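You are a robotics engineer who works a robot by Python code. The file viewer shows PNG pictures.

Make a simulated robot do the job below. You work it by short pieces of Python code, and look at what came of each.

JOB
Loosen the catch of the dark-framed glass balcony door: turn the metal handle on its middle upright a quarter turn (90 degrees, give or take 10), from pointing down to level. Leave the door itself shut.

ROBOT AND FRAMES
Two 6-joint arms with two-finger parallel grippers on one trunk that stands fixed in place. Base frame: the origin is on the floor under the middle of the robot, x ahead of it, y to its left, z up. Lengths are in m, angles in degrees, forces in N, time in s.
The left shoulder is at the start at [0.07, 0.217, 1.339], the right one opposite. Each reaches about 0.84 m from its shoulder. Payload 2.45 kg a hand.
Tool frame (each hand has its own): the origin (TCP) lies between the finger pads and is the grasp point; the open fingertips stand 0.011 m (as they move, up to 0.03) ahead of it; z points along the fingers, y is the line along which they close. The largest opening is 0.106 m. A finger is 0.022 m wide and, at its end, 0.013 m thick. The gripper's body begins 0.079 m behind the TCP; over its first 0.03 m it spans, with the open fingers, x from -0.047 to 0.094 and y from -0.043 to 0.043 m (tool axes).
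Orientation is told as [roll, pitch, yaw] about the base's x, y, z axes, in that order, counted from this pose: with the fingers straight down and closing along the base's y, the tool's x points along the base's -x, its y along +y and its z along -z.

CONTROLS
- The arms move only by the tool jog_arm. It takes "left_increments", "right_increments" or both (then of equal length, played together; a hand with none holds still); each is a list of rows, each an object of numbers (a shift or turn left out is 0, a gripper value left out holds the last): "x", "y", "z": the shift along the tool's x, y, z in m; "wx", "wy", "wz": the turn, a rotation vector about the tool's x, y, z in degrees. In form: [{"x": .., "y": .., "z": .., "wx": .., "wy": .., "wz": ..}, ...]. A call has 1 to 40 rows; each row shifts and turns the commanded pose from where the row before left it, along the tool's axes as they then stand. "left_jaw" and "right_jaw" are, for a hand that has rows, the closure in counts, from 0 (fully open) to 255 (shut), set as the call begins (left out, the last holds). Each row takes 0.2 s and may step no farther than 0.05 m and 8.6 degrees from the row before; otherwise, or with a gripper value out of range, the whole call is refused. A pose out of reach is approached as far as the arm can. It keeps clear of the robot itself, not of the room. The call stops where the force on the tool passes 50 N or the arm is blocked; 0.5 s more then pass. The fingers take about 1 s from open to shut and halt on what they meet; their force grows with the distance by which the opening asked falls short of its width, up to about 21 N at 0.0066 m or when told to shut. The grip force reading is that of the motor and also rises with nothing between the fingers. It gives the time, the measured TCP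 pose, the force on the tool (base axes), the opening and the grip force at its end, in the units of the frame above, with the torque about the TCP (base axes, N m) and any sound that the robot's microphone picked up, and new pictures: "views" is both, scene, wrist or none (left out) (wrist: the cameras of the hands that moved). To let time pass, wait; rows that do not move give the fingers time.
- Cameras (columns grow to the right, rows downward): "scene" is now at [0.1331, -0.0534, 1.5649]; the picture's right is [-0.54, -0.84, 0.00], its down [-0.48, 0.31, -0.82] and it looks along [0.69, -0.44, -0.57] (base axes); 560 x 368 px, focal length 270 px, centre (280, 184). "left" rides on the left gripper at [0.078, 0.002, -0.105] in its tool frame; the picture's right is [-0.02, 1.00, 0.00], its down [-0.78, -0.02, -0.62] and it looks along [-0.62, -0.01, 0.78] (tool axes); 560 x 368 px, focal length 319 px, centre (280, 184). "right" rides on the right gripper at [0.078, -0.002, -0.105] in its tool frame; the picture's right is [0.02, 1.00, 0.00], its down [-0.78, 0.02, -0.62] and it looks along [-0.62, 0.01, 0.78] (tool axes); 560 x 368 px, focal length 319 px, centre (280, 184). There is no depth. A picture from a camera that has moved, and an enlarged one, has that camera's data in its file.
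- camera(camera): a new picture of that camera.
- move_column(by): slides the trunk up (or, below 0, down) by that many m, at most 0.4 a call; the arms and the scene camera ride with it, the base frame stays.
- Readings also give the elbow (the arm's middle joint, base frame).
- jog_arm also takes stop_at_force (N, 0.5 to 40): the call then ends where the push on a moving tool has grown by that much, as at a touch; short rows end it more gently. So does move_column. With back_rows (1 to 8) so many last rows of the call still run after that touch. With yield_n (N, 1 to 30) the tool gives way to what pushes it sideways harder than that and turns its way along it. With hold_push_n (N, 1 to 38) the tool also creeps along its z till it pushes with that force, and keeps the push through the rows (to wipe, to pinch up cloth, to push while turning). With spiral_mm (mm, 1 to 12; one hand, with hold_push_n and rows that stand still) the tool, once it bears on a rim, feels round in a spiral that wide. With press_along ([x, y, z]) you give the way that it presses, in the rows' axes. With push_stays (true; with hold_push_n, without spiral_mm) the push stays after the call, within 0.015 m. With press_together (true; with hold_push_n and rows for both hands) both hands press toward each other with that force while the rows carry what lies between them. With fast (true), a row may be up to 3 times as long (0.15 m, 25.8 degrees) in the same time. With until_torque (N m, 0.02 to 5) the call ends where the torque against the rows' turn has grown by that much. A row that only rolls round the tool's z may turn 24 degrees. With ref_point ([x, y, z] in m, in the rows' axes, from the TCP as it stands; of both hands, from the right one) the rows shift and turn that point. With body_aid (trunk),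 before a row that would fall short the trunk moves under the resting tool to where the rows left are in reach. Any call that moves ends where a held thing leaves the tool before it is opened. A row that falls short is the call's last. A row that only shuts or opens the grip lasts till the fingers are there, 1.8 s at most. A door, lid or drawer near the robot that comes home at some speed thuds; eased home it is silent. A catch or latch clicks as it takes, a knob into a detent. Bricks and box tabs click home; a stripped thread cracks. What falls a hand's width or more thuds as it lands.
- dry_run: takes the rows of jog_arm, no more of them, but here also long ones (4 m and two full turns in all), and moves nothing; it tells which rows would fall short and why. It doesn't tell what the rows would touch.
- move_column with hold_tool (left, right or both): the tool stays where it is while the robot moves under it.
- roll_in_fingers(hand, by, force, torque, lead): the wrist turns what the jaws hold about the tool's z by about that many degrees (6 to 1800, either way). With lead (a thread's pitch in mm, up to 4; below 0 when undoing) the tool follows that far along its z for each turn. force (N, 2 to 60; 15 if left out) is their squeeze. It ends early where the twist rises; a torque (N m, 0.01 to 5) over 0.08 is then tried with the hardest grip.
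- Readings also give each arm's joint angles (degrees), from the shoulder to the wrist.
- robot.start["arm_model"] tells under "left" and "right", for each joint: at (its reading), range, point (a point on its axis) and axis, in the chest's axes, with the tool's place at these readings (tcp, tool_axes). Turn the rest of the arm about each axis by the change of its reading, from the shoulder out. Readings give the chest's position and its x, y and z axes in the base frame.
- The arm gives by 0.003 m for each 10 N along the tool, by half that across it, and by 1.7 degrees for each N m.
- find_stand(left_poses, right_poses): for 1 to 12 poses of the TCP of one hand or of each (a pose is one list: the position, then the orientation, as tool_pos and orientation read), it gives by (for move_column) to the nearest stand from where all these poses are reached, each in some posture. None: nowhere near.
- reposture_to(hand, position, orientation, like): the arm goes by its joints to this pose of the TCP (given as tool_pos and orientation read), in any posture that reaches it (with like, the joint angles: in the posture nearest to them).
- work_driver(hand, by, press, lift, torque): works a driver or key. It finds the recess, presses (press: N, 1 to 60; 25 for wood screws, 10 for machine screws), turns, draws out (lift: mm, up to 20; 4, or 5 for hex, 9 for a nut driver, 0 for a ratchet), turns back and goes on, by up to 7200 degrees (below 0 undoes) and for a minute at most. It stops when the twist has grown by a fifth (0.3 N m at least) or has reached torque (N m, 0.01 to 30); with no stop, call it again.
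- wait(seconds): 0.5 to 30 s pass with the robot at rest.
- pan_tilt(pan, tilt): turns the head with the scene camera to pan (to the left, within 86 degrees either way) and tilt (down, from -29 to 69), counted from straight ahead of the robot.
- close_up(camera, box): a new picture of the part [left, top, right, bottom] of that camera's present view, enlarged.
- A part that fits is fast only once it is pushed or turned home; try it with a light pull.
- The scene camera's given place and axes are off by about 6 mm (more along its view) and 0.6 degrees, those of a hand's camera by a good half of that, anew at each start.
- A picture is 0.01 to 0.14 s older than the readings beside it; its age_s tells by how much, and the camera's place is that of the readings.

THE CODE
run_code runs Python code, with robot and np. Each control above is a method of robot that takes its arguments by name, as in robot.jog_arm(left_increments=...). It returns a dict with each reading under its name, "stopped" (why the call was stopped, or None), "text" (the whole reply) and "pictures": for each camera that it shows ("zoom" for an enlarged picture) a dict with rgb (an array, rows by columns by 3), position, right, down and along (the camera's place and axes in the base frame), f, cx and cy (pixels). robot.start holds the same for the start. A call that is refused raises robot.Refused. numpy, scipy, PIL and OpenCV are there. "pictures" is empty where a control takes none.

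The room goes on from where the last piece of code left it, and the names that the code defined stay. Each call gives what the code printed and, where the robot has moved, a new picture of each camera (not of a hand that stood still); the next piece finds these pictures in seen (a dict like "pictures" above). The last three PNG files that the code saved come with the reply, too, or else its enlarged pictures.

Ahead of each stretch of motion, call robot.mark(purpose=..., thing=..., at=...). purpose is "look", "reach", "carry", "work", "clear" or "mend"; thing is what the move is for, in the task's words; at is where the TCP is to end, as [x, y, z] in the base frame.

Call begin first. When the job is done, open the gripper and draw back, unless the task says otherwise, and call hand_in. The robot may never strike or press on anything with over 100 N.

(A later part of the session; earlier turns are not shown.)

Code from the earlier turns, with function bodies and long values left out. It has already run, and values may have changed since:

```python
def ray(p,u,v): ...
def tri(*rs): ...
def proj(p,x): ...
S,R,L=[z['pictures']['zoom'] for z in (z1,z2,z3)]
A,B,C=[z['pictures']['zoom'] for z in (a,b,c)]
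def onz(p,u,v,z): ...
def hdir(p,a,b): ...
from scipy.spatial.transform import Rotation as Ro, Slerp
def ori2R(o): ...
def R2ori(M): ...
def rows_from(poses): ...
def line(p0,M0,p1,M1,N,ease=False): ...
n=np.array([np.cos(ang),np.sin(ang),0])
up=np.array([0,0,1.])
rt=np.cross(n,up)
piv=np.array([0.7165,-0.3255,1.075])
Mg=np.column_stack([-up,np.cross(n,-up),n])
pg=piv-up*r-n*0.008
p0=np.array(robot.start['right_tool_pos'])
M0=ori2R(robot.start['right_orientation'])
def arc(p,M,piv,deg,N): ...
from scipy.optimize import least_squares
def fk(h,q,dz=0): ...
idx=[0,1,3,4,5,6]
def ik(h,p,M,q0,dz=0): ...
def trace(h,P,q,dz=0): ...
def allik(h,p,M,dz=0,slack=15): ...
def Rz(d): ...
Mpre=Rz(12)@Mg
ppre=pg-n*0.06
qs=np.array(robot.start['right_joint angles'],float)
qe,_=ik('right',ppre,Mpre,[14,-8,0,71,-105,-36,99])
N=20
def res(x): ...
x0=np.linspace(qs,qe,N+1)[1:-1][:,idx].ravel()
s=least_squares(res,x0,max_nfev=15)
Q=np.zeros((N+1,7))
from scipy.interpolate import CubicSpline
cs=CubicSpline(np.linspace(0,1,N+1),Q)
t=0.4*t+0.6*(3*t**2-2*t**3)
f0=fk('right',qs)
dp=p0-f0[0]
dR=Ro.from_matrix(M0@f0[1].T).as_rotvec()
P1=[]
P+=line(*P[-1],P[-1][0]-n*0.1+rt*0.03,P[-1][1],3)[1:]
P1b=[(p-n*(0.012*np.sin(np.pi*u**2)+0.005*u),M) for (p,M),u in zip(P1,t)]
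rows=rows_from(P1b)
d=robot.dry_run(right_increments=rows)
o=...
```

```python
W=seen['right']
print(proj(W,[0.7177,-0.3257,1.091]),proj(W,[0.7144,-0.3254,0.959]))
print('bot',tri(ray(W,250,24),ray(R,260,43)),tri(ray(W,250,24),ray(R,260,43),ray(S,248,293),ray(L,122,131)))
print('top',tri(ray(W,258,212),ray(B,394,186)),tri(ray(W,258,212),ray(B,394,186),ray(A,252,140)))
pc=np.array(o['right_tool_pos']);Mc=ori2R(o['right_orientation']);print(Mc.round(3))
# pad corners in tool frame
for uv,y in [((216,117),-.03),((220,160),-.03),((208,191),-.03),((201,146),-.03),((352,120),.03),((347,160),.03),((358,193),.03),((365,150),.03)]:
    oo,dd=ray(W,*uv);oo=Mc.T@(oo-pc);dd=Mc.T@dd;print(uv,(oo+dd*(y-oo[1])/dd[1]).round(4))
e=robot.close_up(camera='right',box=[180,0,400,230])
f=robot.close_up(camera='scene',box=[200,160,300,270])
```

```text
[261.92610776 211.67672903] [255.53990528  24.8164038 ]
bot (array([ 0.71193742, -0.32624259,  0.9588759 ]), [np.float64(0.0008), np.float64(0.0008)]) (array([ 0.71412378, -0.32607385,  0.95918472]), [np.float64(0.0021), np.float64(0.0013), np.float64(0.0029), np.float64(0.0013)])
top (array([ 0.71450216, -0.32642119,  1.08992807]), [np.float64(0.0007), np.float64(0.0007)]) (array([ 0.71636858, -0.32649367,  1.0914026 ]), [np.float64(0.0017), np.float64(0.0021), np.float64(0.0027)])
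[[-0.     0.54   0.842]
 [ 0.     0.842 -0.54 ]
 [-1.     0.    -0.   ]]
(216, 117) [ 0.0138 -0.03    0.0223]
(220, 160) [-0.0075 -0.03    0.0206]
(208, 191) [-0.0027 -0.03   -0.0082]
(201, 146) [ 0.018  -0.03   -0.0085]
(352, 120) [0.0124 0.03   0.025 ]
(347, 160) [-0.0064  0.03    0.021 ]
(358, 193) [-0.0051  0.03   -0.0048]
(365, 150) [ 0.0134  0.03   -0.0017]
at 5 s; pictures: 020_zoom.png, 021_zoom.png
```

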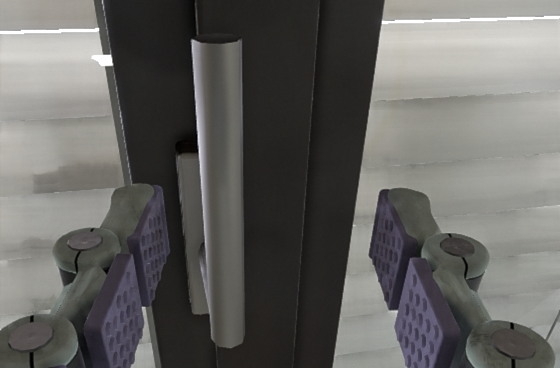

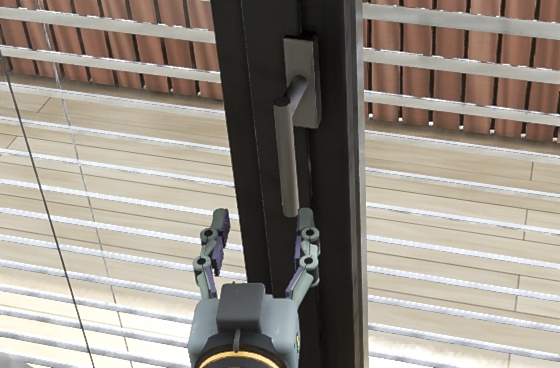

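```python
piv=np.array([0.7126,-0.3275,1.0745])
pg=piv-up*0.075-n*0.011
cur=P1b[-1]
rows=rows_from(line(*cur,pg,Mg,6,ease=True))
print(robot.dry_run(right_increments=rows)['text'])
robot.mark(purpose='reach',thing='metal handle of the balcony door',at=[float(v) for v in pg])
o=robot.jog_arm(right_increments=rows)
def show(o):
    print(o['stopped'],*[l for l in o['text'].split('\n') if not l.startswith(('left','chest','head','trunk'))],sep='\n')
show(o);print(pg)
if o['stopped'] is None and np.linalg.norm(o['right_force'])<3 and np.linalg.norm(np.array(o['right_tool_pos'])-pg)<0.004:
    o=robot.jog_arm(right_increments=[{}],right_jaw=255);show(o)
```

```text
every row is in reach
None
time: 7.1
right_tool_pos: [0.7029, -0.3206, 0.9979]
right_orientation: [175.6, -89.9, 139.8]
right_force: [-0.1, -0.6, -0.3]
right_ft_torque: [-0.03, 0.01, -0.03]
right_finger_gap: 0.0602
right_grip_force: 0.1
right_joint angles: [27.6, -5.4, 0.0, 51.1, -105.3, -49.0, 105.3]
right_elbow: [0.2365, -0.1885, 1.091]
right joints allow a turn about the tool's z of: [60.0, -270.0]
[ 0.70479472 -0.31974902  0.9995    ]
None
time: 8.1
right_tool_pos: [0.7042, -0.3195, 0.9976]
right_orientation: [-115.6, -89.9, 71.1]
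right_force: [1.7, 1.6, 0.2]
right_mean force: [0.41, 0.61, -0.21]
right_ft_torque: [-0.03, 0.04, 0.02]
right_finger_gap: 0.0156
right_grip_force: 20.6
right_joint angles: [28.0, -5.5, 0.0, 50.8, -105.0, -49.3, 105.0]
right_elbow: [0.2343, -0.1891, 1.0907]
right joints allow a turn about the tool's z of: [60.0, -270.0]
at 8 s; pictures: scene, right
```

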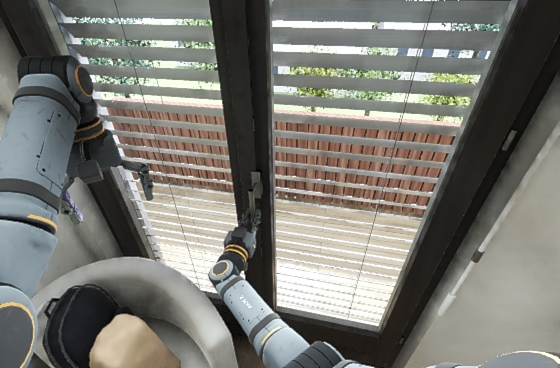

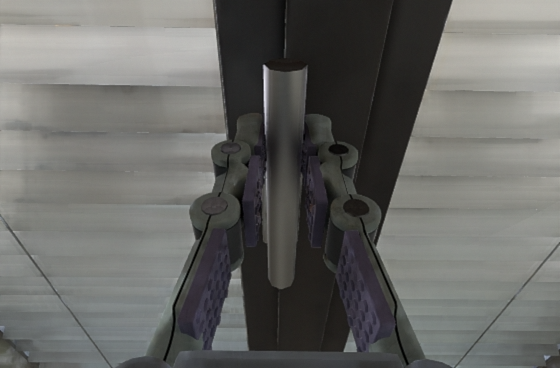

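```python
pc=np.array(o['right_tool_pos']);Mc=ori2R(o['right_orientation']);pgrip,Mgrip=pc,Mc
Wg=seen['right']
end=arc(pc,Mc,piv,-90,1)[-1][0]
robot.mark(purpose='work',thing='metal handle of the balcony door',at=[float(v) for v in end])
o=robot.jog_arm(right_increments=[dict(wz=-6.0)]*15,ref_point=[-0.076,0,0.011],stop_at_force=18)
show(o);print(end)
```

```text
None
time: 13.5
right_tool_pos: [0.6495, -0.3731, 1.0722]
right_orientation: [-89.7, -0.8, 45.2]
right_force: [0.1, 1.6, -1.4]
right_ft_torque: [0.37, -0.19, -0.1]
right_finger_gap: 0.0156
right_grip_force: 20.8
right_joint angles: [13.4, 0.5, 0.0, 85.3, -80.9, -45.4, -11.4]
right_elbow: [0.1677, -0.2195, 1.0581]
right joints allow a turn about the tool's z of: [180.0, -160.0]
[ 0.65018441 -0.37389402  1.07474236]
at 13 s; pictures: scene, right
```

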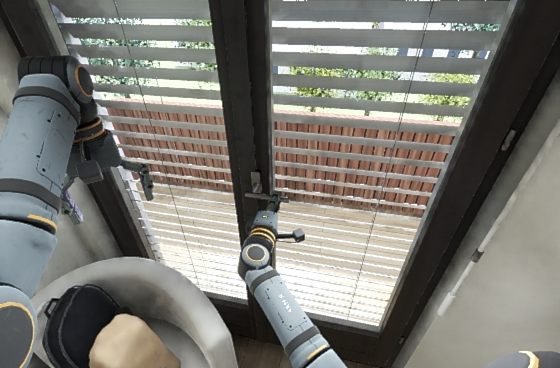

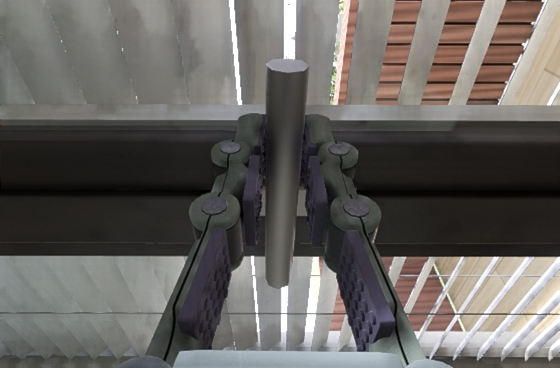

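```python
g=robot.close_up(camera='scene',box=[225,160,315,225]);G=g['pictures']['zoom']
for a_ in (80,85,90,95):
    v=-up*np.cos(np.radians(a_))+rt*np.sin(np.radians(a_))
    print(a_,proj(G,piv-v*0.016).round(),proj(G,piv+v*0.116).round())
pc=np.array(o['right_tool_pos']);Mc=ori2R(o['right_orientation'])
ts=np.linspace(0,1,9);ts=0.3*ts+0.7*(3*ts**2-2*ts**3)
PB=[(pc-n*0.12*u+rt*0.04*u*u,Rz(10*u*u)@Mc) for u in ts]
print(robot.dry_run(right_increments=rows_from(PB))['text'])
```

```text
80 [151. 197.] [394. 264.]
85 [151. 199.] [397. 249.]
90 [151. 201.] [398. 234.]
95 [151. 203.] [398. 218.]
every row is in reach
at 13 s; pictures: scene, 028_zoom.png
```

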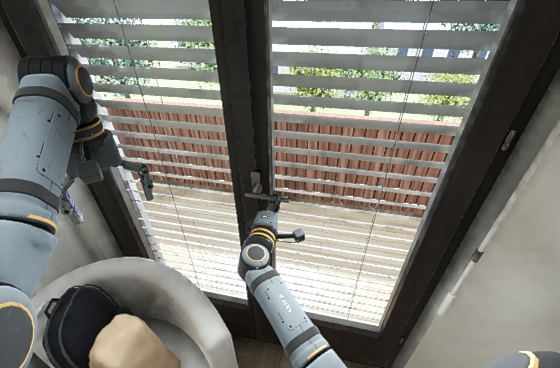

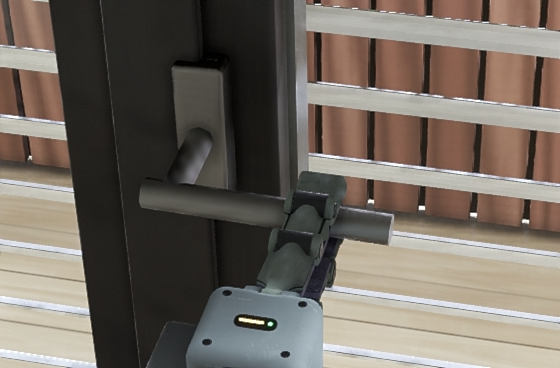

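```python
robot.mark(purpose='clear',thing='metal handle of the balcony door',at=[float(v) for v in PB[-1][0]])
o=robot.jog_arm(right_increments=[{}],right_jaw=0);show(o)
if o['right_finger_gap']>0.05:
    o=robot.jog_arm(right_increments=rows_from(PB));show(o)
h=robot.close_up(camera='scene',box=[215,160,305,240])
k=robot.close_up(camera='scene',box=[180,250,420,368])
```

```text
None
time: 14.6
right_tool_pos: [0.6493, -0.3746, 1.0735]
right_orientation: [-89.9, 0.3, 45.2]
right_force: [0.0, -0.7, 0.0]
right_mean force: [0.21, 0.42, -0.39]
right_ft_torque: [-0.01, -0.03, 0.01]
right_finger_gap: 0.1059
right_grip_force: 0.0
right_joint angles: [13.5, 0.6, 0.0, 85.2, -80.9, -45.5, -12.2]
right_elbow: [0.17, -0.2209, 1.057]
right joints allow a turn about the tool's z of: [180.0, -160.0]
None
time: 16.7
right_tool_pos: [0.5343, -0.3186, 1.076]
right_orientation: [-89.6, 0.0, 55.1]
right_force: [-0.8, 0.0, -0.8]
right_ft_torque: [-0.03, 0.0, 0.02]
right_finger_gap: 0.1059
right_grip_force: 0.0
right_joint angles: [-13.1, -7.1, 0.0, 114.4, -79.4, -33.6, -20.8]
right_elbow: [0.0314, -0.18, 1.0468]
right joints allow a turn about the tool's z of: [190.0, -150.0]
at 17 s; pictures: scene, right, 033_zoom.png, 034_zoom.png
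```

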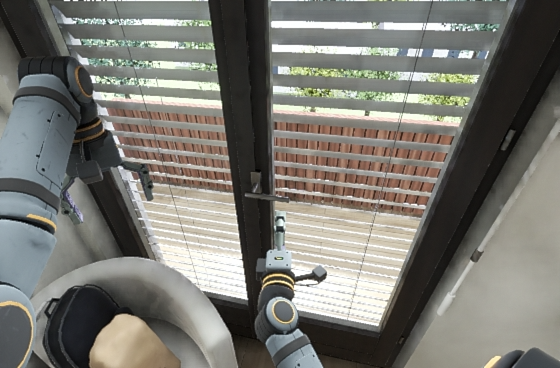

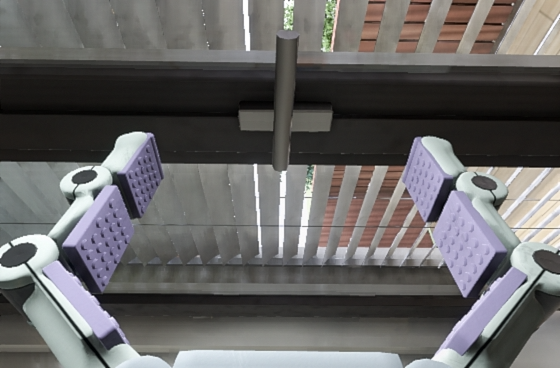

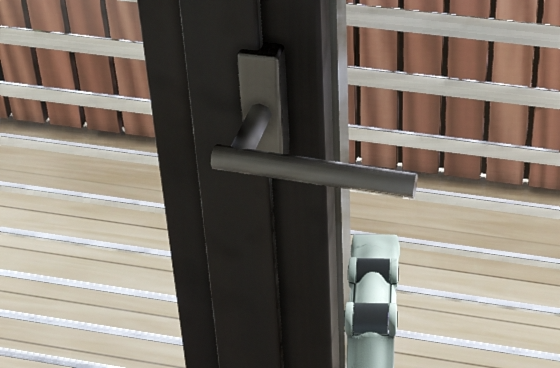

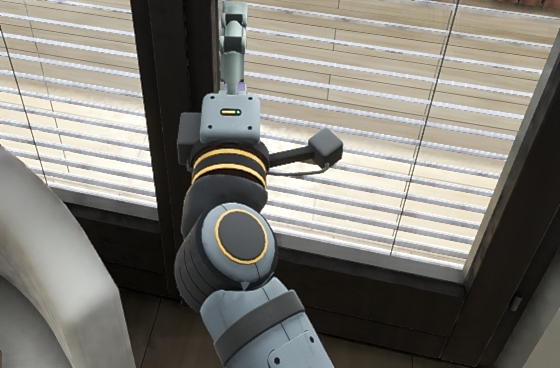

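Request:
hand_in()

```text
Handed in.
```

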